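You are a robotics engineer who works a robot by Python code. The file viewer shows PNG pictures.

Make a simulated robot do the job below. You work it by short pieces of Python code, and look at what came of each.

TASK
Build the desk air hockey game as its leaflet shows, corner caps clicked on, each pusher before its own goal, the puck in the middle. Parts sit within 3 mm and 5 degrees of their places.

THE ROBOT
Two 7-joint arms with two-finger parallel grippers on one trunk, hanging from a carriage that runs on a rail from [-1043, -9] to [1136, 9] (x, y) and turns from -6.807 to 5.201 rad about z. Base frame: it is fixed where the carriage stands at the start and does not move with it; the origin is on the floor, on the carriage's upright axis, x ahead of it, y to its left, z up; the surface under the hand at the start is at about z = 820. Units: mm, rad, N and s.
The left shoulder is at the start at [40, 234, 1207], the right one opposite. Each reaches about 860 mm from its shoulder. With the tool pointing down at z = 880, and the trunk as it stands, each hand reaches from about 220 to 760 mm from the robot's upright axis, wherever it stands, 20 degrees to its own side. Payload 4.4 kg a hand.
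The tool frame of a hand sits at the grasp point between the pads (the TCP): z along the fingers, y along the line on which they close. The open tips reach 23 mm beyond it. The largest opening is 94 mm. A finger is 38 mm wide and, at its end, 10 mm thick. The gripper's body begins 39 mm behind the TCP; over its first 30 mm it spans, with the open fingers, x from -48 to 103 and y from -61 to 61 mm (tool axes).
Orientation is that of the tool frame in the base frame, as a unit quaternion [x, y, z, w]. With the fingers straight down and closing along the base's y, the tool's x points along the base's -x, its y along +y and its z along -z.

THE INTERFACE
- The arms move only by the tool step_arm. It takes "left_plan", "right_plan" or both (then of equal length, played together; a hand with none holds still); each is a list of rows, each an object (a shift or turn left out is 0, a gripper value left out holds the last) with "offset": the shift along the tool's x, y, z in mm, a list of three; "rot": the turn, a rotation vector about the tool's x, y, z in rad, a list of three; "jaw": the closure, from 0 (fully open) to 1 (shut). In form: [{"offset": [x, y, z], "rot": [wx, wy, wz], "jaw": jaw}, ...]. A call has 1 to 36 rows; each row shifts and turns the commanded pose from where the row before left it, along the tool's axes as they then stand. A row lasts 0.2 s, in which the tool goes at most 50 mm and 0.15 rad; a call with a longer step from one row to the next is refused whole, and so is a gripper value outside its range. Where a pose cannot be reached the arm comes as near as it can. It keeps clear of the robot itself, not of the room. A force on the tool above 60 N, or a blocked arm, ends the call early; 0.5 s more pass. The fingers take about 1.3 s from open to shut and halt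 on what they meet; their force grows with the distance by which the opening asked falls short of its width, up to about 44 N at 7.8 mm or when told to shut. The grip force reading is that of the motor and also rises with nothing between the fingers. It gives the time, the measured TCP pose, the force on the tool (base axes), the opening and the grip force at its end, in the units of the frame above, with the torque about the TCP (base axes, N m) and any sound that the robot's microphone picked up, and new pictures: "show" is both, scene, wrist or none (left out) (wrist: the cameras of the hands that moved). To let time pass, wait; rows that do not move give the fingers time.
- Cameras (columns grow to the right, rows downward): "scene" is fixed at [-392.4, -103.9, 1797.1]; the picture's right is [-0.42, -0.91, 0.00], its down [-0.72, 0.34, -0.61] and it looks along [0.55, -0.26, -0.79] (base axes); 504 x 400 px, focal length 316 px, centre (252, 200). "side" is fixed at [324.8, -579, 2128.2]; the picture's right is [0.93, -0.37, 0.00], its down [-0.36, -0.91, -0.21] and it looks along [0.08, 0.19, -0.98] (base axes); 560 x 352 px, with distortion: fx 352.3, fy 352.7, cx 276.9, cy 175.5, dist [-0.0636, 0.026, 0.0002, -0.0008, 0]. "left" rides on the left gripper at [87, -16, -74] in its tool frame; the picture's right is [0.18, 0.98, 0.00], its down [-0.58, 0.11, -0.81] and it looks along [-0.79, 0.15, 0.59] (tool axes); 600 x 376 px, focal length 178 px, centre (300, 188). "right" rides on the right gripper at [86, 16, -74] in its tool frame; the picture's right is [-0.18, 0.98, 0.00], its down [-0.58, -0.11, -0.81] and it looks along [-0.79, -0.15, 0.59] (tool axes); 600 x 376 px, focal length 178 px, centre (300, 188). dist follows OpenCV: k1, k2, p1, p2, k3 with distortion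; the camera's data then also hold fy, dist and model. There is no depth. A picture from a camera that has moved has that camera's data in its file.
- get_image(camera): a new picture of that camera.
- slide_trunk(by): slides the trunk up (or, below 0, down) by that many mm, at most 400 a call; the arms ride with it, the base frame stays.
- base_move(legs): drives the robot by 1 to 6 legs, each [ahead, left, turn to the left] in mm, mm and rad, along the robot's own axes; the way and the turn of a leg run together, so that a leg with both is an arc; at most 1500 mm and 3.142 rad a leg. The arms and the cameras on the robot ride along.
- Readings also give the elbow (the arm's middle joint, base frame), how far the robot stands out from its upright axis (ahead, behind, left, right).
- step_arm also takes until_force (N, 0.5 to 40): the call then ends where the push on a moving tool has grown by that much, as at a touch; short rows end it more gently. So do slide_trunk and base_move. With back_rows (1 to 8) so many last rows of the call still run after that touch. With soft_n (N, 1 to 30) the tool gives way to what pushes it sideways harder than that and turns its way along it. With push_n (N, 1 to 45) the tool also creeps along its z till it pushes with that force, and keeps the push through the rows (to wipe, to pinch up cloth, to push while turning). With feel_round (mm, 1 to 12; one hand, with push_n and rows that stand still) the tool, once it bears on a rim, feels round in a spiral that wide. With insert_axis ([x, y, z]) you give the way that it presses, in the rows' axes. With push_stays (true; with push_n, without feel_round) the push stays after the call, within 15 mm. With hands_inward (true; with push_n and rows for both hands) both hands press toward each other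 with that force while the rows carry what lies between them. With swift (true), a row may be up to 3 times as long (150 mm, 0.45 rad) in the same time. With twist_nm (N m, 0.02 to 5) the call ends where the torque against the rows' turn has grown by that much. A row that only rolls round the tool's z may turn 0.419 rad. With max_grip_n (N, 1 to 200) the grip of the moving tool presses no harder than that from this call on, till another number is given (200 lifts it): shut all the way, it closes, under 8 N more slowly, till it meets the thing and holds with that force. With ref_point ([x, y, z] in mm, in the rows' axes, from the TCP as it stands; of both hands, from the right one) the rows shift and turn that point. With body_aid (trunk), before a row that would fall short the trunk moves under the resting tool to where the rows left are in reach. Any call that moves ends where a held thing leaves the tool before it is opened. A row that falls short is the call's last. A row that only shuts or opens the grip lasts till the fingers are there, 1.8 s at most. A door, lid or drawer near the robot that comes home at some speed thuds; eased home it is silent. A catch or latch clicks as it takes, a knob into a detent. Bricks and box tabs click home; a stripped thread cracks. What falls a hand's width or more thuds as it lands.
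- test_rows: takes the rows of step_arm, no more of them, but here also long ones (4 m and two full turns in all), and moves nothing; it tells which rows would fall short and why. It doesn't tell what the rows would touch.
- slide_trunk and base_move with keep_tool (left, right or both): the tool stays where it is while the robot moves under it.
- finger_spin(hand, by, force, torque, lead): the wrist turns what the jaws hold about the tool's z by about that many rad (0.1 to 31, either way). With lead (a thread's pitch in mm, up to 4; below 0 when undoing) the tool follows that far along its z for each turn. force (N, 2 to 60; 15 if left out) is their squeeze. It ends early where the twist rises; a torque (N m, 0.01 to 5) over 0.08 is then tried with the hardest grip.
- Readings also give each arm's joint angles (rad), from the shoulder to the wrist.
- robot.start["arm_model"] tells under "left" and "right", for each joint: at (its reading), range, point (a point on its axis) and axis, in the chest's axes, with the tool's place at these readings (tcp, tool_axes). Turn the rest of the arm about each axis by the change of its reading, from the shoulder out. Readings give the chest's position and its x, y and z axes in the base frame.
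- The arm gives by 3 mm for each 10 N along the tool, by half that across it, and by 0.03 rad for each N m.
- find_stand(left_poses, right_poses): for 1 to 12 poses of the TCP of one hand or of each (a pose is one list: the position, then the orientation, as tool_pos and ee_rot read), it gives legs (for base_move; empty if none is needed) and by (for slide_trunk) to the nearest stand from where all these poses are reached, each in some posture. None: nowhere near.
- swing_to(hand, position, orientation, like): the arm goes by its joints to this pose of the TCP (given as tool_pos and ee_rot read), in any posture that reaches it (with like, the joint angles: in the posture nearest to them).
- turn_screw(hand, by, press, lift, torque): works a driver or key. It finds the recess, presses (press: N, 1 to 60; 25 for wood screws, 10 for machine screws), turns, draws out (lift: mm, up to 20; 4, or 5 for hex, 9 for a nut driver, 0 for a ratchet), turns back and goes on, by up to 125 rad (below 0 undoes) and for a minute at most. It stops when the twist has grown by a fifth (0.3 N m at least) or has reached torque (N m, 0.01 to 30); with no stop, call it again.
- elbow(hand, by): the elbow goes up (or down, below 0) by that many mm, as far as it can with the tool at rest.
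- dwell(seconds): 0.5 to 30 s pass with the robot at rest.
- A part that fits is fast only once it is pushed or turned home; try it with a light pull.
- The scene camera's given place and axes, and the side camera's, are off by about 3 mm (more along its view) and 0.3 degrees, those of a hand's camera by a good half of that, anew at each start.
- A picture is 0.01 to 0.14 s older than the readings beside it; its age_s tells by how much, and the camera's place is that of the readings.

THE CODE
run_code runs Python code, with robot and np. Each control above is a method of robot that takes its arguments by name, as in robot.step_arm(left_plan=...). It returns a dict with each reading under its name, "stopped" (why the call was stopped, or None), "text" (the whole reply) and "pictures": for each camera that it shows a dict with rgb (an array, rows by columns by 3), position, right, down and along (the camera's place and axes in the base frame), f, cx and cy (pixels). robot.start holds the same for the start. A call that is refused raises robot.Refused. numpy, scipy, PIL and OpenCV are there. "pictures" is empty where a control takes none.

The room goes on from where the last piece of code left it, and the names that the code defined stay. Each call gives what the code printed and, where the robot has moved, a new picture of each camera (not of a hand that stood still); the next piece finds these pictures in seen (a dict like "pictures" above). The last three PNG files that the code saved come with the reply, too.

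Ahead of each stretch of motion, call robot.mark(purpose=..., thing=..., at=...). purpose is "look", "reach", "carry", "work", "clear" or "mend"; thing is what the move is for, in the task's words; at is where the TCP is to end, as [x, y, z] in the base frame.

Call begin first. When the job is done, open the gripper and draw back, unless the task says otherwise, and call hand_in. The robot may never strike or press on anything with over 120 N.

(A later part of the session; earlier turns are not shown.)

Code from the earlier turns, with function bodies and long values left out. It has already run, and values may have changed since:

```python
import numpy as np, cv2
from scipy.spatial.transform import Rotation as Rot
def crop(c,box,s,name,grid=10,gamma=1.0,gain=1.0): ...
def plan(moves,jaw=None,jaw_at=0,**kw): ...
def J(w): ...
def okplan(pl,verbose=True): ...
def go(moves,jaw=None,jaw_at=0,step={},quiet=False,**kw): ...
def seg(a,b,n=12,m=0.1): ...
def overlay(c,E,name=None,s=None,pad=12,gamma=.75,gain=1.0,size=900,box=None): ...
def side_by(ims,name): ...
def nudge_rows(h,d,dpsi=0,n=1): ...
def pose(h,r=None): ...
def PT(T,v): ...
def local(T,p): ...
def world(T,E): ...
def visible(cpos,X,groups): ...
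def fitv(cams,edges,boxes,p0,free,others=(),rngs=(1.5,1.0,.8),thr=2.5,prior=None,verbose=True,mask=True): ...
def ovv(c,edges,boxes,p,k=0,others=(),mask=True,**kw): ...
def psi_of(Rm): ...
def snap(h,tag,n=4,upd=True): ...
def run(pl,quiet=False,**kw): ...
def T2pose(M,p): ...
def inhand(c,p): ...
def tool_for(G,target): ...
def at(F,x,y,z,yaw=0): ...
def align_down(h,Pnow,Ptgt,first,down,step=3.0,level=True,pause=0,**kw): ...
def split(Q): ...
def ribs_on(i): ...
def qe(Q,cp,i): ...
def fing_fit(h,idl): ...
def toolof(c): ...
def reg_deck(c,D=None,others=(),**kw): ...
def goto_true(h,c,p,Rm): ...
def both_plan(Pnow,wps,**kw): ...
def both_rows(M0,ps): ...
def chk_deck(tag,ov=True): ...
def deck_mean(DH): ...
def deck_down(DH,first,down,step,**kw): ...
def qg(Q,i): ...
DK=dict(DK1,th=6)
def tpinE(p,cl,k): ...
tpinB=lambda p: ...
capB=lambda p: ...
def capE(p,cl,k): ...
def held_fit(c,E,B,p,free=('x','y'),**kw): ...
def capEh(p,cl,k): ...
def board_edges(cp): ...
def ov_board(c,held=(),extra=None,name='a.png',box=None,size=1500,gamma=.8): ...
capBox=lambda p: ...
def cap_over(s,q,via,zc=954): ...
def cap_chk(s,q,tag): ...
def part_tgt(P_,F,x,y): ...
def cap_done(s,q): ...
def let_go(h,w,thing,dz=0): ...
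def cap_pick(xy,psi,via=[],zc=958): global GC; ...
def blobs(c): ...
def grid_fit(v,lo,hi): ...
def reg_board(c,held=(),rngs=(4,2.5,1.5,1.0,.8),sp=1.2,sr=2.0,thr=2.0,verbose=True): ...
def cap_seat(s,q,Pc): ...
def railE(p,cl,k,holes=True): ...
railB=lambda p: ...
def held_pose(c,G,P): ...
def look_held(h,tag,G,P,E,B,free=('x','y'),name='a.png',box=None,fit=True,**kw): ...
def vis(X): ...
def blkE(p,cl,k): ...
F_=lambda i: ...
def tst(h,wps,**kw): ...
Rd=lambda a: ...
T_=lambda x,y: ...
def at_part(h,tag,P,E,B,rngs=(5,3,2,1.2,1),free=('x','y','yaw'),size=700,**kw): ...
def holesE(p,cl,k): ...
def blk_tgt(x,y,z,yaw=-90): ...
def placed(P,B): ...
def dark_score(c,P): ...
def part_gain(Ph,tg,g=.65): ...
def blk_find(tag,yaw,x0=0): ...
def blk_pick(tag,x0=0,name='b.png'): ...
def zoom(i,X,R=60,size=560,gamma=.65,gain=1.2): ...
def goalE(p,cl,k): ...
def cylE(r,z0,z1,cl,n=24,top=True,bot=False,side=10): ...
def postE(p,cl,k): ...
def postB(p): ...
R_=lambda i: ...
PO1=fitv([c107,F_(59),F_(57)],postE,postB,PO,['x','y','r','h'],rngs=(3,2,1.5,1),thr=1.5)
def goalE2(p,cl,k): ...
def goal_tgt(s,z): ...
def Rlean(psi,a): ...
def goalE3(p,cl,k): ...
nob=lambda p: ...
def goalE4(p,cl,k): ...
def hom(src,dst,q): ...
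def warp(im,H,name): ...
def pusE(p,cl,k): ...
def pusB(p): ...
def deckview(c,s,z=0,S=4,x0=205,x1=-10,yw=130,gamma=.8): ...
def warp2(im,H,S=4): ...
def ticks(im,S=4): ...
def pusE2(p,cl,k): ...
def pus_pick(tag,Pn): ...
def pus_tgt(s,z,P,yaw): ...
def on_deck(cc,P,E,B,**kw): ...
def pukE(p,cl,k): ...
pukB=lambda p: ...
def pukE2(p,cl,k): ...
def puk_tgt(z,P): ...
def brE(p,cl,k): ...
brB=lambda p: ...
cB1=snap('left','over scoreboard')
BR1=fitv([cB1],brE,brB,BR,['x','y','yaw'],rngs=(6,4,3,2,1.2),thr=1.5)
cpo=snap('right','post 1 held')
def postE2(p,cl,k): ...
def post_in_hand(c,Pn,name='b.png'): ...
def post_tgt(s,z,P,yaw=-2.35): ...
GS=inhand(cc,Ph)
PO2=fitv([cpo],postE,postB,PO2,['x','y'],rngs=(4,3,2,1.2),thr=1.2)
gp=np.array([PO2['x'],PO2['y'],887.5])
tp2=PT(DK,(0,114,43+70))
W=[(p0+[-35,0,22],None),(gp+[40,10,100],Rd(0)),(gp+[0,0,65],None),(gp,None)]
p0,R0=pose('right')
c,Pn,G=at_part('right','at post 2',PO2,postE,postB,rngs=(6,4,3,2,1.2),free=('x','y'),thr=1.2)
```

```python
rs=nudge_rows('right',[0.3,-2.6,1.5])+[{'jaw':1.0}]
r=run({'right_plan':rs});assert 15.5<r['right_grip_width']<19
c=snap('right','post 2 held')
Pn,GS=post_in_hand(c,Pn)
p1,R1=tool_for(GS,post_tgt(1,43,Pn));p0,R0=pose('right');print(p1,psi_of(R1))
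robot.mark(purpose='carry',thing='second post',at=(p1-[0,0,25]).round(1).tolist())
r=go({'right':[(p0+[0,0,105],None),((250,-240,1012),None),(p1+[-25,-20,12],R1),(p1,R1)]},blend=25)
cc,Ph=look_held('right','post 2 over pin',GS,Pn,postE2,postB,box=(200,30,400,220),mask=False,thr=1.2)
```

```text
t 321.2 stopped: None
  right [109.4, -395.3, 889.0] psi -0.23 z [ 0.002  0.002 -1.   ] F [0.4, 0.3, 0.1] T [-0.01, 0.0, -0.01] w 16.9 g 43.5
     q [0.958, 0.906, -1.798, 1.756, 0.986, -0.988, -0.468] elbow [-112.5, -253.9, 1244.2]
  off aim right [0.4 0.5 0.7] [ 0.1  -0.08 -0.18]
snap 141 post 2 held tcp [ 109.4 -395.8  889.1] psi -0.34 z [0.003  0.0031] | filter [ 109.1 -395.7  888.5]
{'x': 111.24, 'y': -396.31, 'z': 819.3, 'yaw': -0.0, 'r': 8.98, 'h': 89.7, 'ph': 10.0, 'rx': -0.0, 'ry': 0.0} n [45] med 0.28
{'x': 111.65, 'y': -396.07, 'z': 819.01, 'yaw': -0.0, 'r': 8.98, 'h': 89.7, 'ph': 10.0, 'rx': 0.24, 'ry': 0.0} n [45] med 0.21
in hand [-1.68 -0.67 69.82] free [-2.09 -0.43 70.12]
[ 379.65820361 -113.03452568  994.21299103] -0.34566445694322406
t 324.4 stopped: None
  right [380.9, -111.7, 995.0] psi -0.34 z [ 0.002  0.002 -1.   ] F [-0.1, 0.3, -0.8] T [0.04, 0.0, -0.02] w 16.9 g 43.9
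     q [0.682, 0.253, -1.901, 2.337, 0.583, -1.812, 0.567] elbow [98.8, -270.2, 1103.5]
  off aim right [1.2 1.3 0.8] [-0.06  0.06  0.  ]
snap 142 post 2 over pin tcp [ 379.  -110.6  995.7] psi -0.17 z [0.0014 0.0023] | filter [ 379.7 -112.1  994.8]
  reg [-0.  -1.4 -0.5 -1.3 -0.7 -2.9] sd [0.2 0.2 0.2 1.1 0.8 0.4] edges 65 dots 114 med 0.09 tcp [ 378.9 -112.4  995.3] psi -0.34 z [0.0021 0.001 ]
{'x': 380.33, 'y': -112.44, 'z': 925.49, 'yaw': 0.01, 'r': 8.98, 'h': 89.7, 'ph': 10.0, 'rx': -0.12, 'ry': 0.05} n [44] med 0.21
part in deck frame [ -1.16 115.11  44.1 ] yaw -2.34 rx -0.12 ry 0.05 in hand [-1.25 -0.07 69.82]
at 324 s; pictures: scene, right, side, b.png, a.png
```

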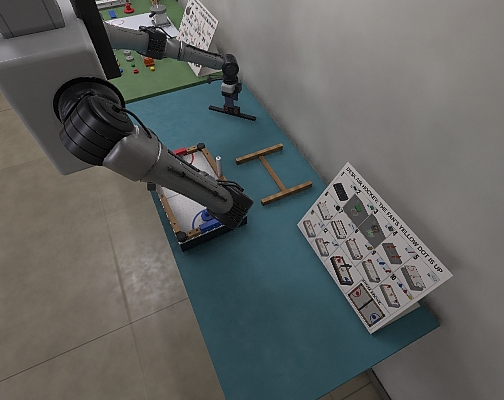

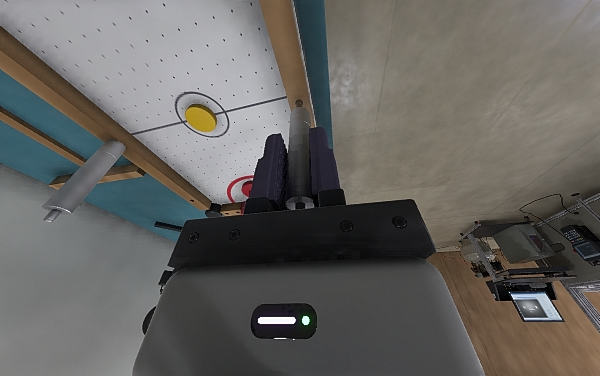

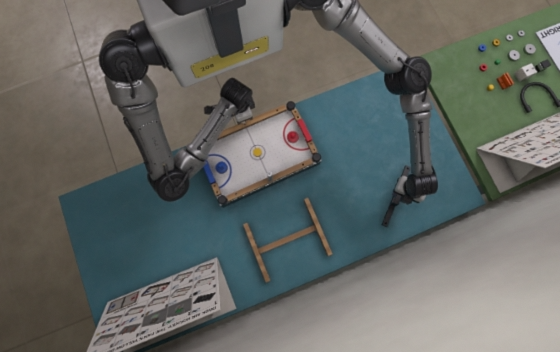

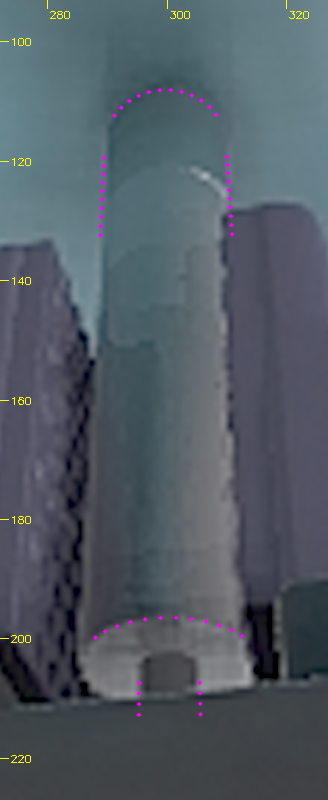

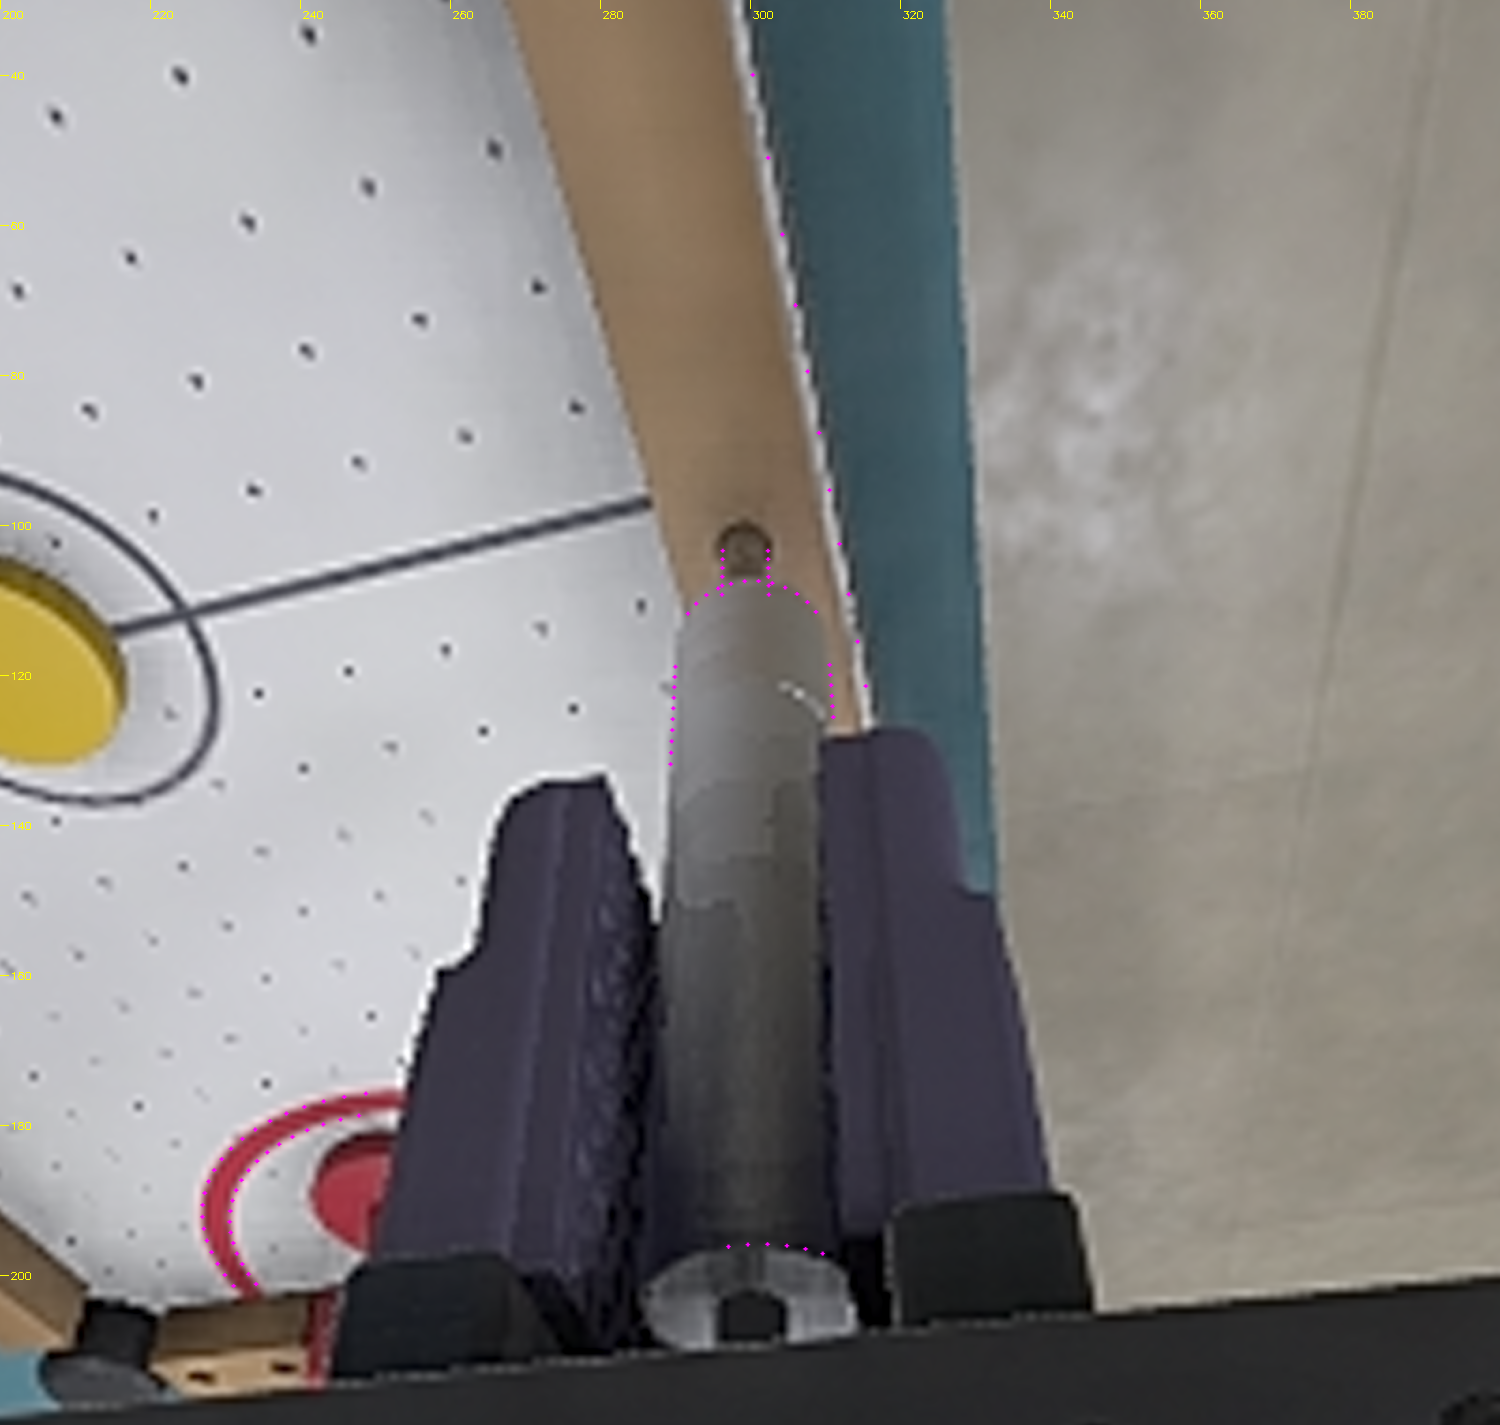

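```python
GS=inhand(cc,Ph)
r=align_down('right',Ph,part_gain(Ph,post_tgt(1,0,Pn),.7),2,28,step=3.5,level=False,until_force=4)
cc,Ph=look_held('right','post 2 down',GS,Pn,postE2,postB,box=(200,30,400,220),fit=False)
```

```text
shift [ 0.85 -0.74 -2.  ] turn [-0. -0.  0.]
t 326.9 stopped: stopped in row 9 (right hand): the force on the tool changed by as much as was asked; the commanded pose now lies on the row's line, as far along as the tool got
  right [380.8, -112.9, 968.8] psi -0.12 z [ 0.006  0.004 -1.   ] F [2.9, 1.7, -0.6] T [0.1, -0.13, 0.0] w 16.9 g 43.8
     q [0.667, 0.274, -1.927, 2.272, 0.539, -1.735, 0.529] elbow [91.2, -263.3, 1100.1]
snap 143 post 2 down tcp [ 380.  -114.3  969.7] psi -0.25 z [0.0074 0.003 ] | filter [ 380.3 -113.8  969.4]
  reg [-0.4  0.5 -0.9  0.2 -1.  -1.2] sd [0.1 0.2 0.2 1.  0.8 0.4] edges 50 dots 114 med 0.10 tcp [ 379.7 -113.9  968.8] psi -0.32 z [0.0084 0.0032]
part in deck frame [-1.0000e-02  1.1371e+02  1.7640e+01] yaw -2.33 rx 0.00 ry -0.31 in hand [-1.25 -0.07 69.82]
at 327 s; pictures: scene, right, side, a.png
```

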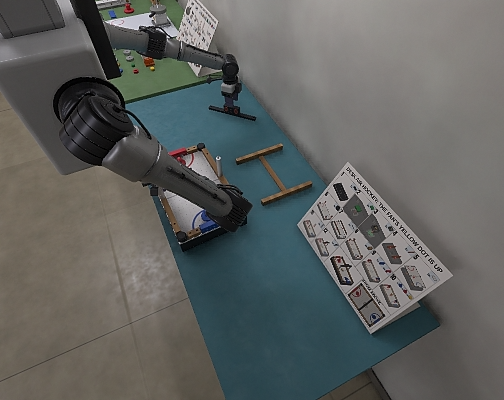

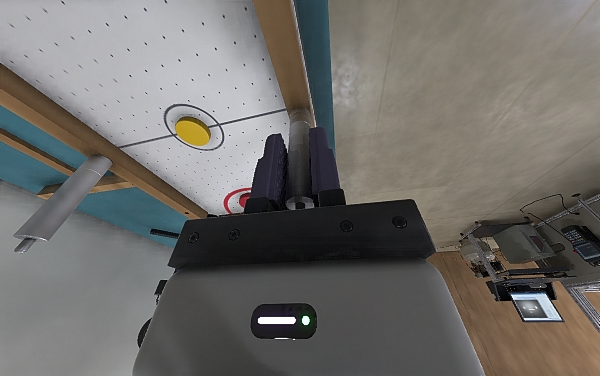

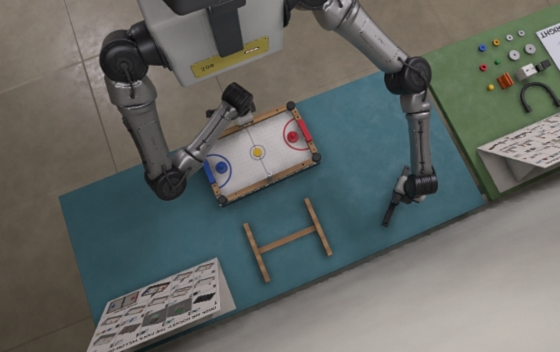

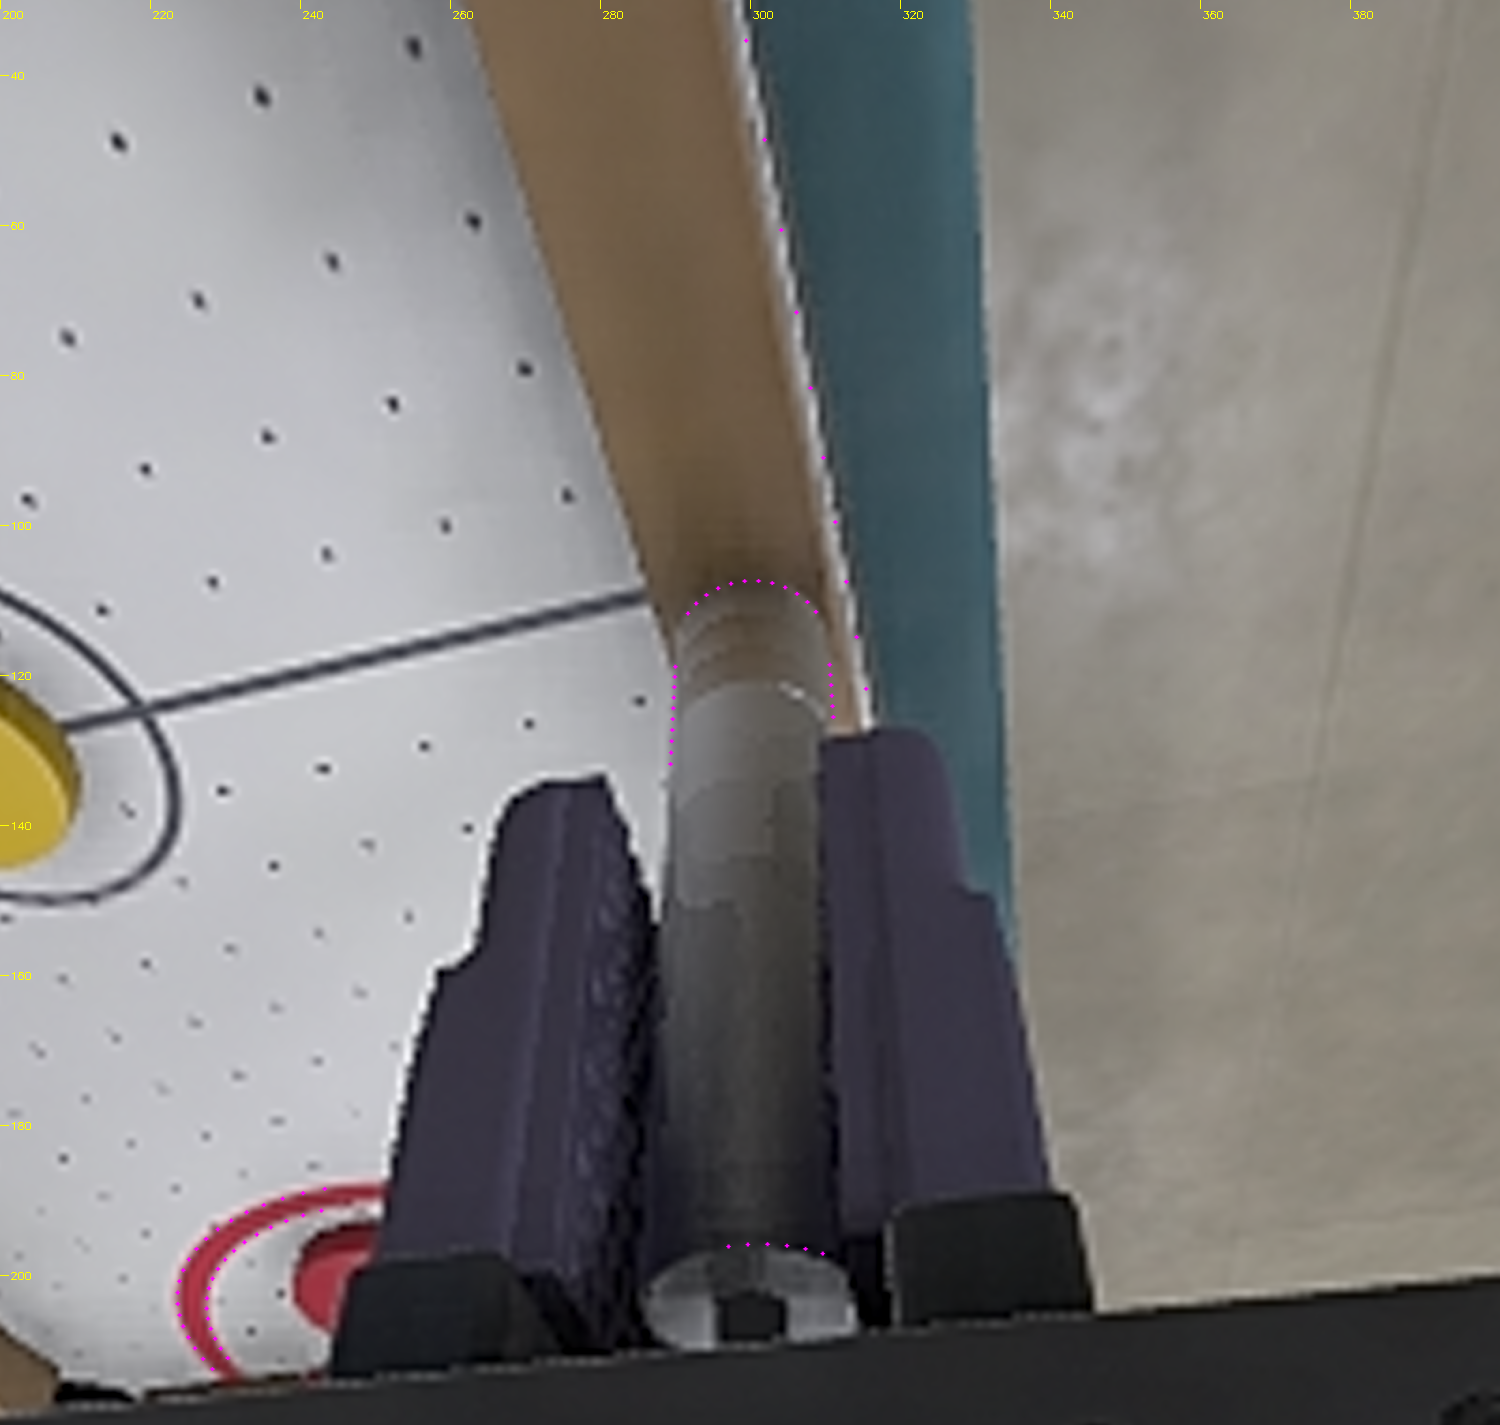

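```python
placed(post_tgt(1,18,PO1),postB)
let_go('right',42,'second post')
p0,R0=pose('right');pl0,Rl0=pose('left')
gb=np.array([BR1['x'],BR1['y'],868.]);pg,Rg=goto_true('left',cB1,gb,Rd(BR1['yaw']+180));pg=(pg+gb)/2;print(pg)
park=np.array([165,-245,1045.])
robot.mark(purpose='reach',thing='scoreboard',at=gb.round(1).tolist())
pl=plan({'right':[(p0+[-65,-2,20],None),(park,Rlean(2,30))],'left':[(pg,Rd(BR1['yaw']+180))]},blend=22)
assert okplan(pl);r=run(pl)
c,Pn,G=at_part('left','at scoreboard',BR1,brE,brB,rngs=(5,3,2,1.2,1),thr=1.5)
cR=reg_board(snap('right','parked'))
```

```text
[ 811.56896661 -562.87502938  867.32946535]
TEST [9, 9] right hand would fall short: row 4, 5, 6, 7, 8, 9 (row 4: joint 4 at its end (1 is at the shoulder); short by 11.0 mm and 0.017 rad; another posture of the arm reaches the last pose; with body_aid the robot looks for a place from which the rows are in reach)
Traceback (most recent call last):
  File "code161", line 8, in <module>
    assert okplan(pl);r=run(pl)
           ~~~~~~^^^^
AssertionError
at 328 s; pictures: scene, right, side
```

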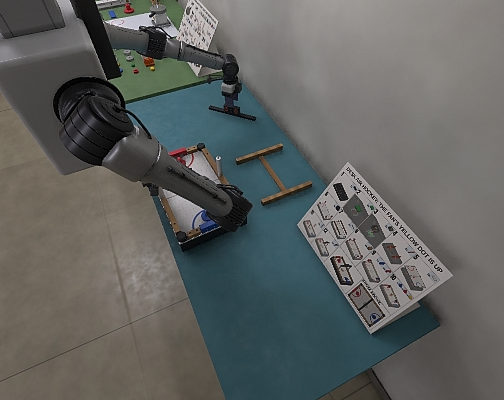

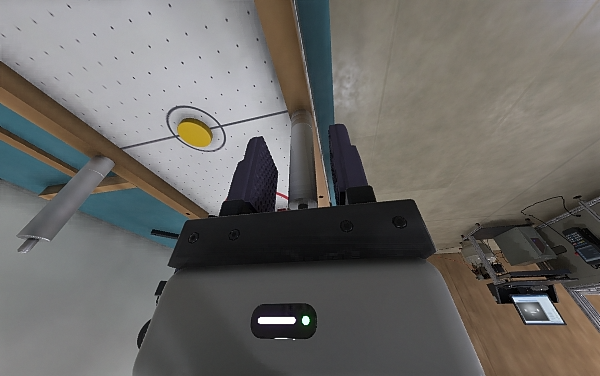

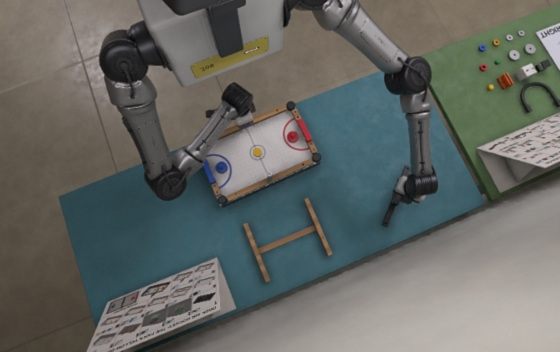

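```python
p0,R0=pose('right')
for park,ps in(((150,-290,1040),12),((130,-270,1030),8),((130,-330,1040),18)):
    tst('right',[(p0+[-60,-3,8],None),((225,-215,988),Rlean(5,12)),(park,Rlean(ps,30))],blend=20)
```

```text
10 every row is in reach
10 every row is in reach
10 every row is in reach
at 328 s; pictures: scene, side
```

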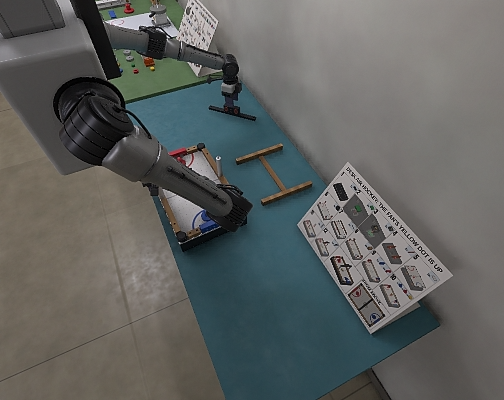

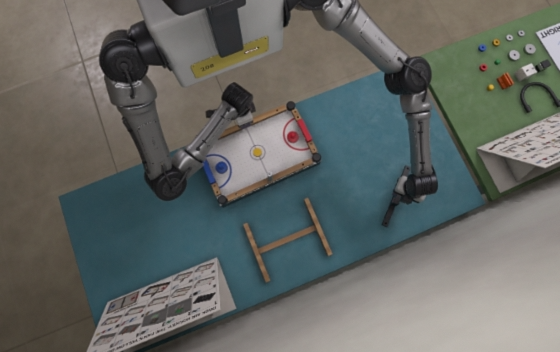

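```python
park=np.array([150,-290,1040.])
pl=plan({'right':[(p0+[-60,-3,8],None),((225,-215,988),Rlean(5,12)),(park,Rlean(12,30))],'left':[(pg,Rd(BR1['yaw']+180))]},blend=20)
assert okplan(pl);r=run(pl)
c,Pn,G=at_part('left','at scoreboard',BR1,brE,brB,rngs=(5,3,2,1.2,1),thr=1.5)
cR=reg_board(snap('right','parked'))
crop(cR,(170,40,430,220),6,'b.png',gamma=.7)
```

```text
t 331.0 stopped: None
  right [149.0, -290.7, 1040.6] psi 12.02 z [ 0.49   0.104 -0.865] F [-1.0, 0.0, 0.8] T [0.02, -0.03, 0.01] w 42.1 g 0.0
     q [1.243, 1.258, -1.988, 2.276, 1.4, -0.707, -0.841] elbow [-187.8, -182.3, 1337.9]
  left [809.1, -562.2, 868.8] psi -137.44 z [ 0.002 -0.006 -1.   ] F [0.2, 0.2, 0.2] T [-0.04, 0.0, 0.01] w 40.5 g 0.0
     q [0.857, 0.606, -1.26, 0.784, 1.23, -1.079, -0.681] elbow [820.4, -279.5, 1193.0]
  off aim right [-1.  -0.7  0.6] [ 0.   -0.09  0.01]
  off aim left [-2.5  0.7  1.5] [-0.32 -0.13 -0.37]
snap 144 at scoreboard tcp [ 810.1 -563.4  869.2] psi -137.31 z [ 0.0006 -0.0067] | filter [ 810.8 -563.   868.1]
{'x': 811.45, 'y': -564.04, 'z': 819.5, 'yaw': 42.86, 'l': 249.0, 'w': 20.0, 'h': 10.0, 'd': 80.0, 'H': 44.0, 's': 114.0, 'hr': 3.3} n [139] med 0.21
  in hand [ 0.75  1.09 49.68] rx -179.69 ry 0.24 yaw -0.17
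snap 145 parked tcp [ 148.5 -290.7 1040.9] psi 11.95 z [0.4909 0.1025] | filter [ 149.3 -290.4 1040.4]
  reg [-1.7 -0.6 -0.4 -0.2  0.4 -1. ] sd [0.3 0.5 0.4 1.3 1.1 1.2] edges 139 dots 24 med 0.13 tcp [ 146.8 -291.4 1040.4] psi 11.90 z [0.4906 0.1019]
at 331 s; pictures: scene, right, left, side, a.png, b.png
```

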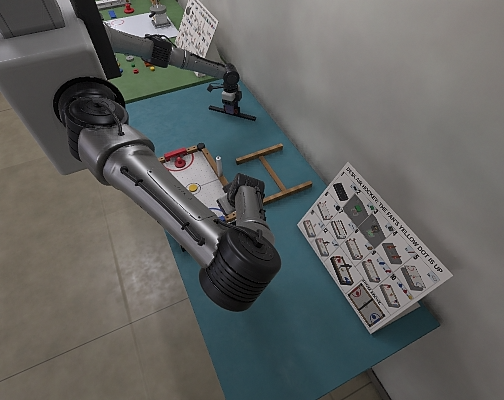

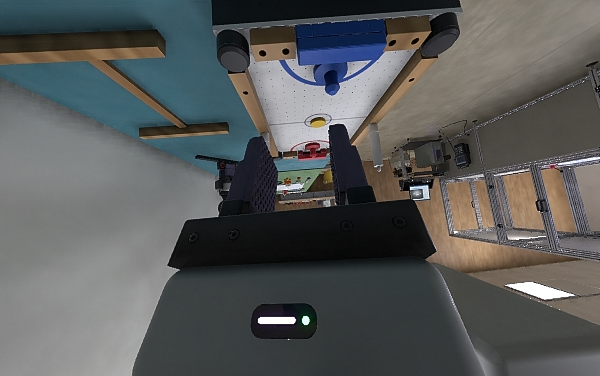

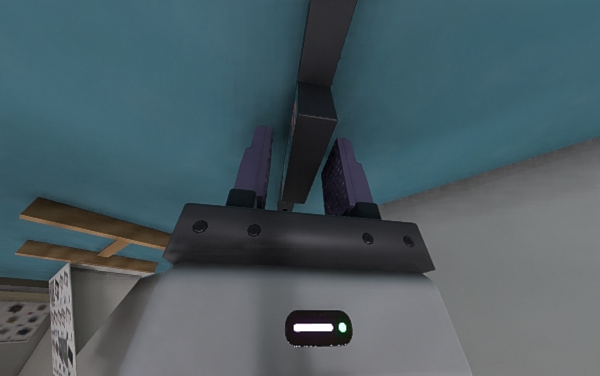

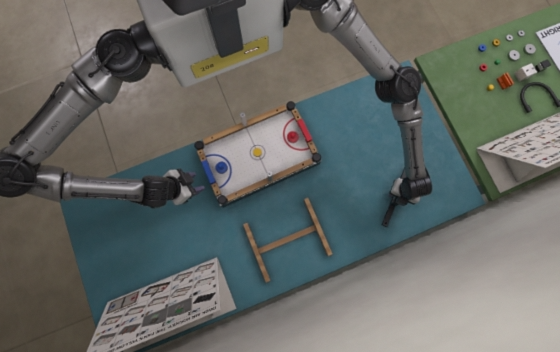

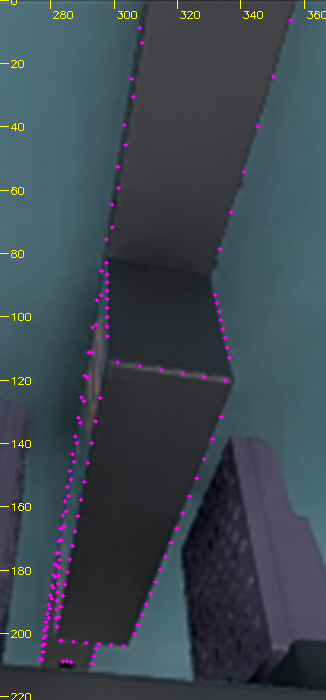

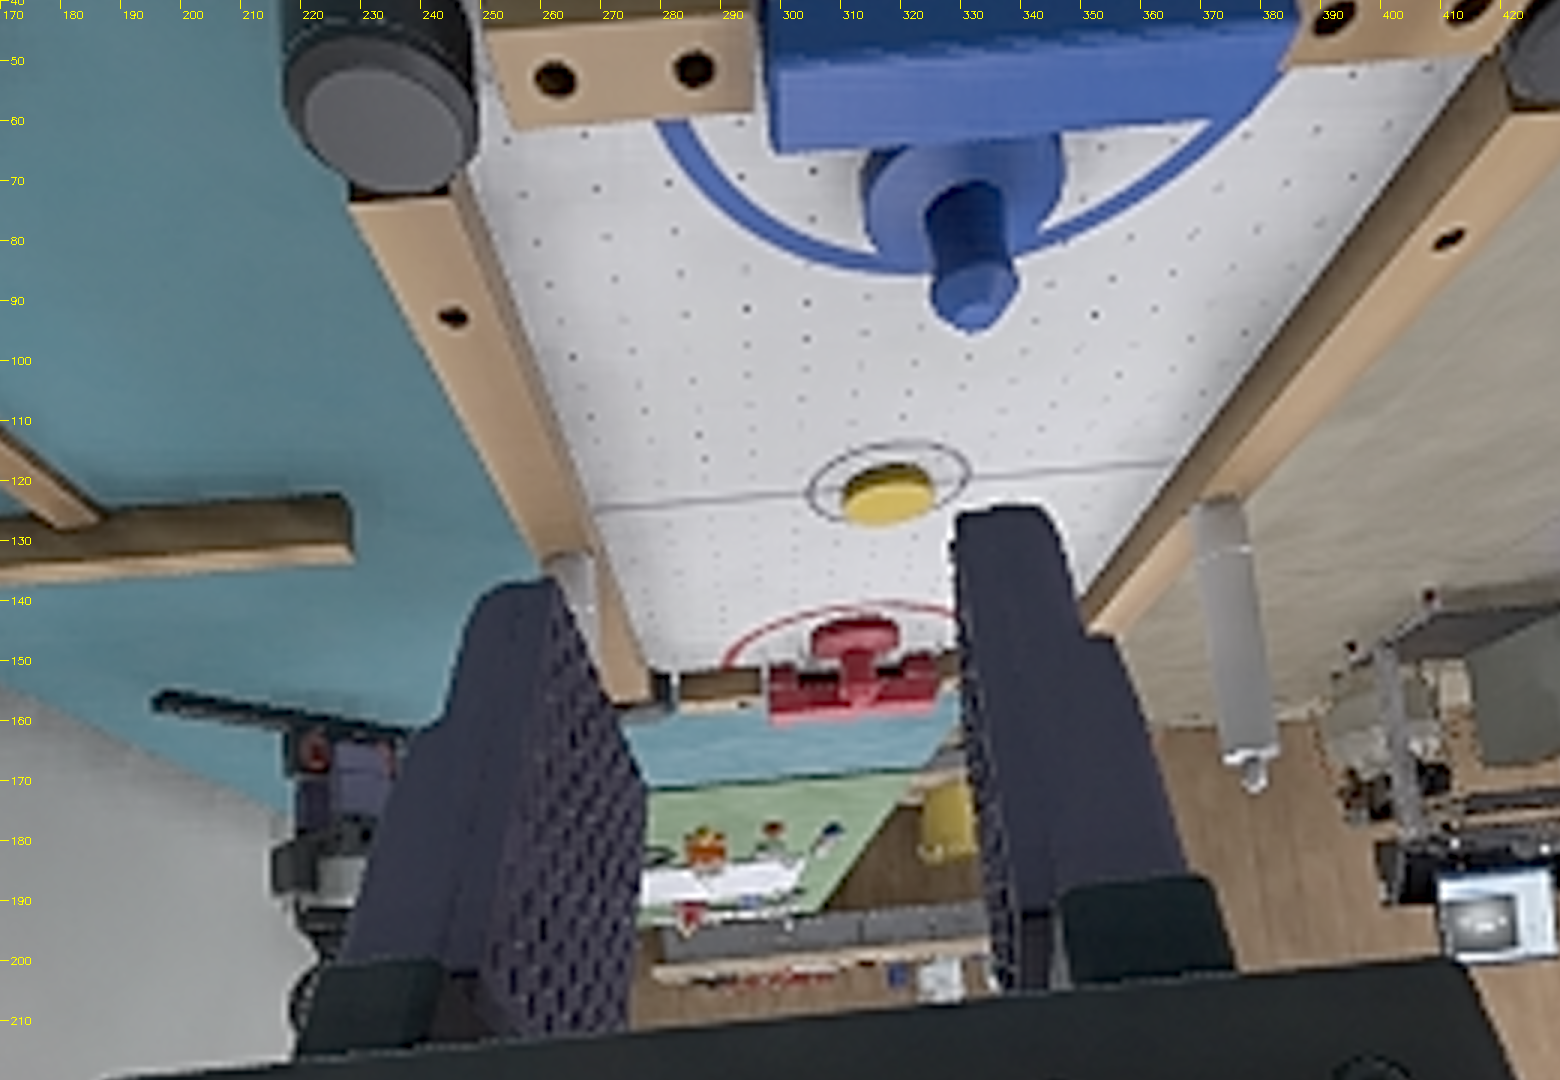

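```python
r=run({'left_plan':[{'jaw':1.0}]},max_grip_n=200);assert 17<r['left_grip_width']<22
c=snap('left','scoreboard held');cBh=c
def brE2(p,cl,k):
    l,w,h,d,H=p['l']/2,p['w']/2,p['h'],p['d']/2,p['H'];s=np.sign(cl[0]);q=-np.sign(cl[1])
    E=[seg([s*d,-w,H],[s*d,w,H],10,.15),seg([s*d,-w,h],[s*d,w,h],10,.15),seg([-s*d,-w,H],[-s*d,w,H],8,.3),seg([s*d,q*w,h],[s*d,q*w,H],8,.1),seg([s*d,q*w,H],[s*22,q*w,H],8,.1),seg([s*(d+2),q*w,h],[s*80,q*w,h],16,.05),seg([s*(d+2),-q*w,0],[s*80,-q*w,0],16,.05)]
    return np.vstack(E)
G=inhand(c,Pn);q=T2pose(G,{});G[1,3]=.05;G[:3,:3]=Rot.from_euler('xyz',[180,q['ry'],.25],degrees=True).as_matrix()
P=held_pose(c,G,Pn)
P1=fitv([c],brE2,nob,P,['x','y'],rngs=(3,2,1.2,1),thr=1.2,mask=False)
P2=fitv([c],brE2,nob,P1,['x','y','z','yaw'],rngs=(1.5,1),thr=1.2,mask=False)
P3=fitv([c],brE2,nob,P1,['x','y','z','yaw','w','h'],rngs=(1.5,1),thr=1.2,mask=False)
for P in(P1,P2,P3):print(inhand(c,P)[:3,3].round(2),T2pose(inhand(c,P),{})['yaw'])
ovv(c,brE2,nob,P2,name='a.png',size=1200,gamma=.5,mask=False,pad=25)
```

```text
t 332.0 stopped: None
  left [809.2, -562.2, 868.9] psi -137.44 z [ 0.    -0.006 -1.   ] F [0.3, 0.2, 0.2] T [0.02, -0.02, -0.01] w 19.5 g 44.1
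     q [0.857, 0.606, -1.26, 0.784, 1.23, -1.079, -0.681] elbow [820.4, -279.5, 1193.0]
  >> left_mean force [-0.21, 0.25, 0.11]
  >> right_mean force [0.02, -0.28, 0.17]
  off aim left [-1.6  0.8  0.8] [-0.28 -0.   -0.3 ]
snap 146 scoreboard held tcp [ 810.2 -563.5  869.3] psi -137.30 z [ 0.0004 -0.0067] | filter [ 810.5 -563.1  868.5]
{'x': 810.91, 'y': -563.38, 'z': 819.5, 'yaw': 42.45, 'l': 249.0, 'w': 20.0, 'h': 10.0, 'd': 80.0, 'H': 44.0, 's': 114.0, 'hr': 3.3, 'rx': -0.3, 'ry': -0.0} n [71] med 0.18
{'x': 811.01, 'y': -563.16, 'z': 819.91, 'yaw': 42.46, 'l': 249.0, 'w': 20.0, 'h': 10.0, 'd': 80.0, 'H': 44.0, 's': 114.0, 'hr': 3.3, 'rx': -0.3, 'ry': -0.0} n [70] med 0.11
{'x': 811.1, 'y': -563.09, 'z': 819.98, 'yaw': 42.52, 'l': 249.0, 'w': 19.96, 'h': 10.33, 'd': 80.0, 'H': 44.0, 's': 114.0, 'hr': 3.3, 'rx': -0.3, 'ry': -0.0} n [70] med 0.11
[ 0.81  0.1  49.79] 0.24999999999998446
[1.030e+00 1.000e-02 4.937e+01] 0.24571598789907503
[1.15e+00 2.00e-02 4.93e+01] 0.18519599112874613
at 332 s; pictures: scene, left, side, a.png
```

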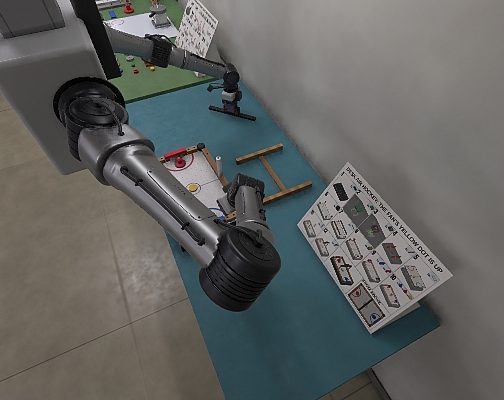

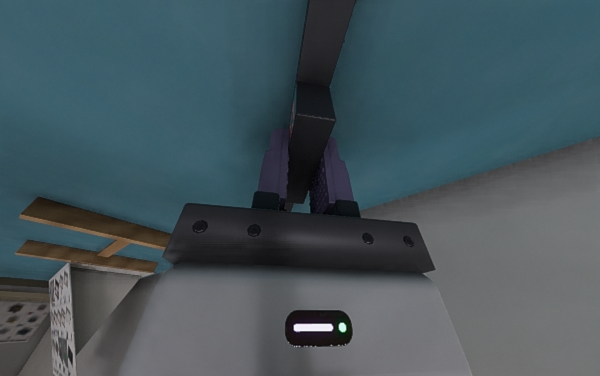

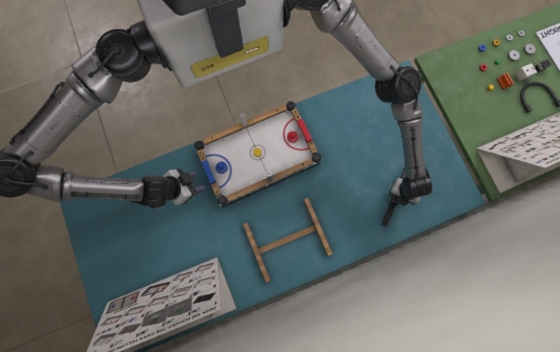

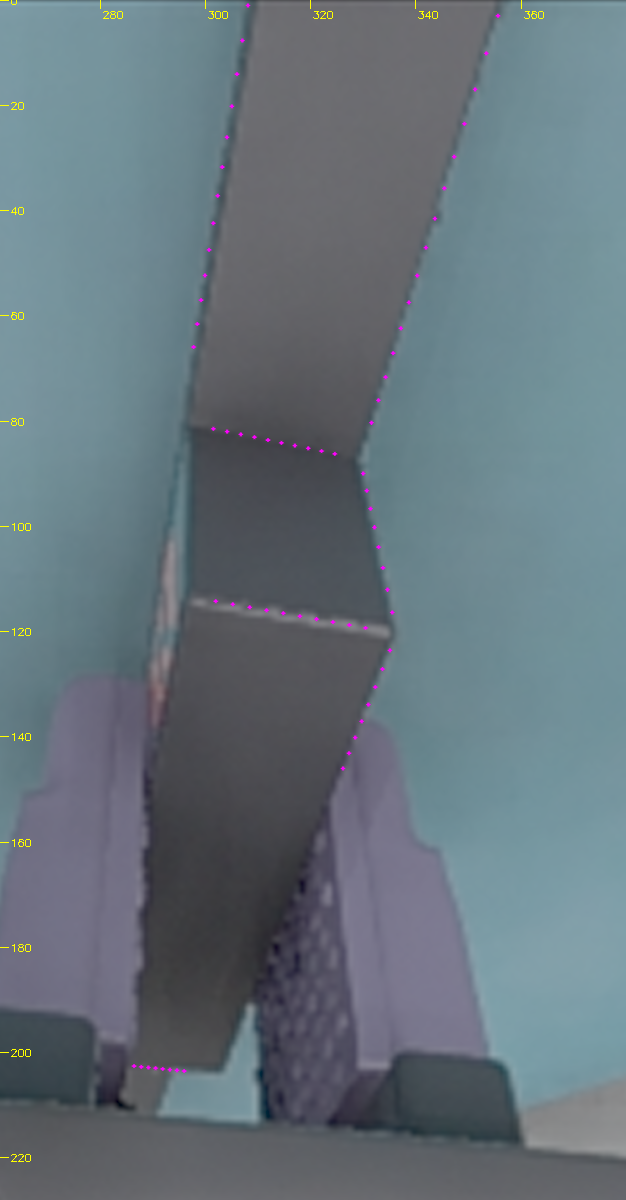

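```python
Pn=P2;GBr=inhand(cBh,P2)
def br_tgt(z): return dict(Pn,**at(DK,0,0,z,90),rx=0,ry=0)
p1,R1=tool_for(GBr,br_tgt(126));p0,R0=pose('left');print(p1,psi_of(R1))
robot.mark(purpose='carry',thing='scoreboard',at=(p1-[0,0,18]).round(1).tolist())
r=go({'left':[(p0+[-8,10,80],None),((610,-370,1068),Rd(250)),(p1+[45,-10,14],R1),(p1,R1)]},blend=30)
cc,Ph=look_held('left','scoreboard over posts',GBr,Pn,brE2,brB,box=(180,0,440,230),fit=False)
def see_right(tag,Ph,name='b.png'):
    cR=reg_board(snap('right',tag,n=6))
    E=world(Ph,brE(Ph,None,0));E=E[visible(cR['position'],E[:,:3],[(Ph,brB(Ph))])]
    P_=post_tgt(1,18,PO1);E2=world(P_,postE(P_,local(P_,cR['position']),0))
    side_by([overlay(cR,np.vstack([E,E2]),box=(340,140,400,200),size=800),crop(cR,(340,140,400,200),13.3,None,gamma=.75)],name);return cR
cR=see_right('scoreboard over posts',Ph)
```

```text
[ 386.24753515 -228.22647494 1056.77058064] -87.40497002392698
t 335.8 stopped: None
  left [387.1, -227.1, 1056.5] psi -87.49 z [ 0.002 -0.01  -1.   ] F [0.6, -0.3, -0.9] T [0.02, 0.0, 0.01] w 19.5 g 44.1
     q [0.97, 0.246, -1.71, 2.262, 0.935, -1.733, 2.025] elbow [695.5, -331.9, 1186.0]
  off aim left [ 0.9  1.1 -0.3] [-0.32 -0.08 -0.08]
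snap 147 scoreboard over posts tcp [ 387.7 -225.9 1057. ] psi -87.48 z [ 0.0033 -0.0107] | filter [ 387.  -227.  1056.7]
  reg [-0.9 -1.  -0.1 -0.4 -0.1 -2. ] sd [0.3 0.3 0.2 1.3 1.  0.4] edges 135 dots 111 med 0.08 tcp [ 386.5 -227.  1057. ] psi -87.59 z [ 0.0034 -0.0111]
part in deck frame [  0.49   0.89 126.22] yaw 89.81 rx -0.17 ry 0.40 in hand [1.030e+00 1.000e-02 4.937e+01]
snap 148 scoreboard over posts tcp [ 148.  -290.5 1040.8] psi 11.95 z [0.4903 0.1024] | filter [ 149.  -290.4 1040.5]
  reg [-1.5 -0.4 -0.5 -0.1  0.5 -1. ] sd [0.3 0.5 0.4 1.3 1.1 1.2] edges 140 dots 28 med 0.13 tcp [ 146.5 -291.1 1040.2] psi 11.89 z [0.49   0.1018]
at 336 s; pictures: scene, left, side, a.png, b.png
```

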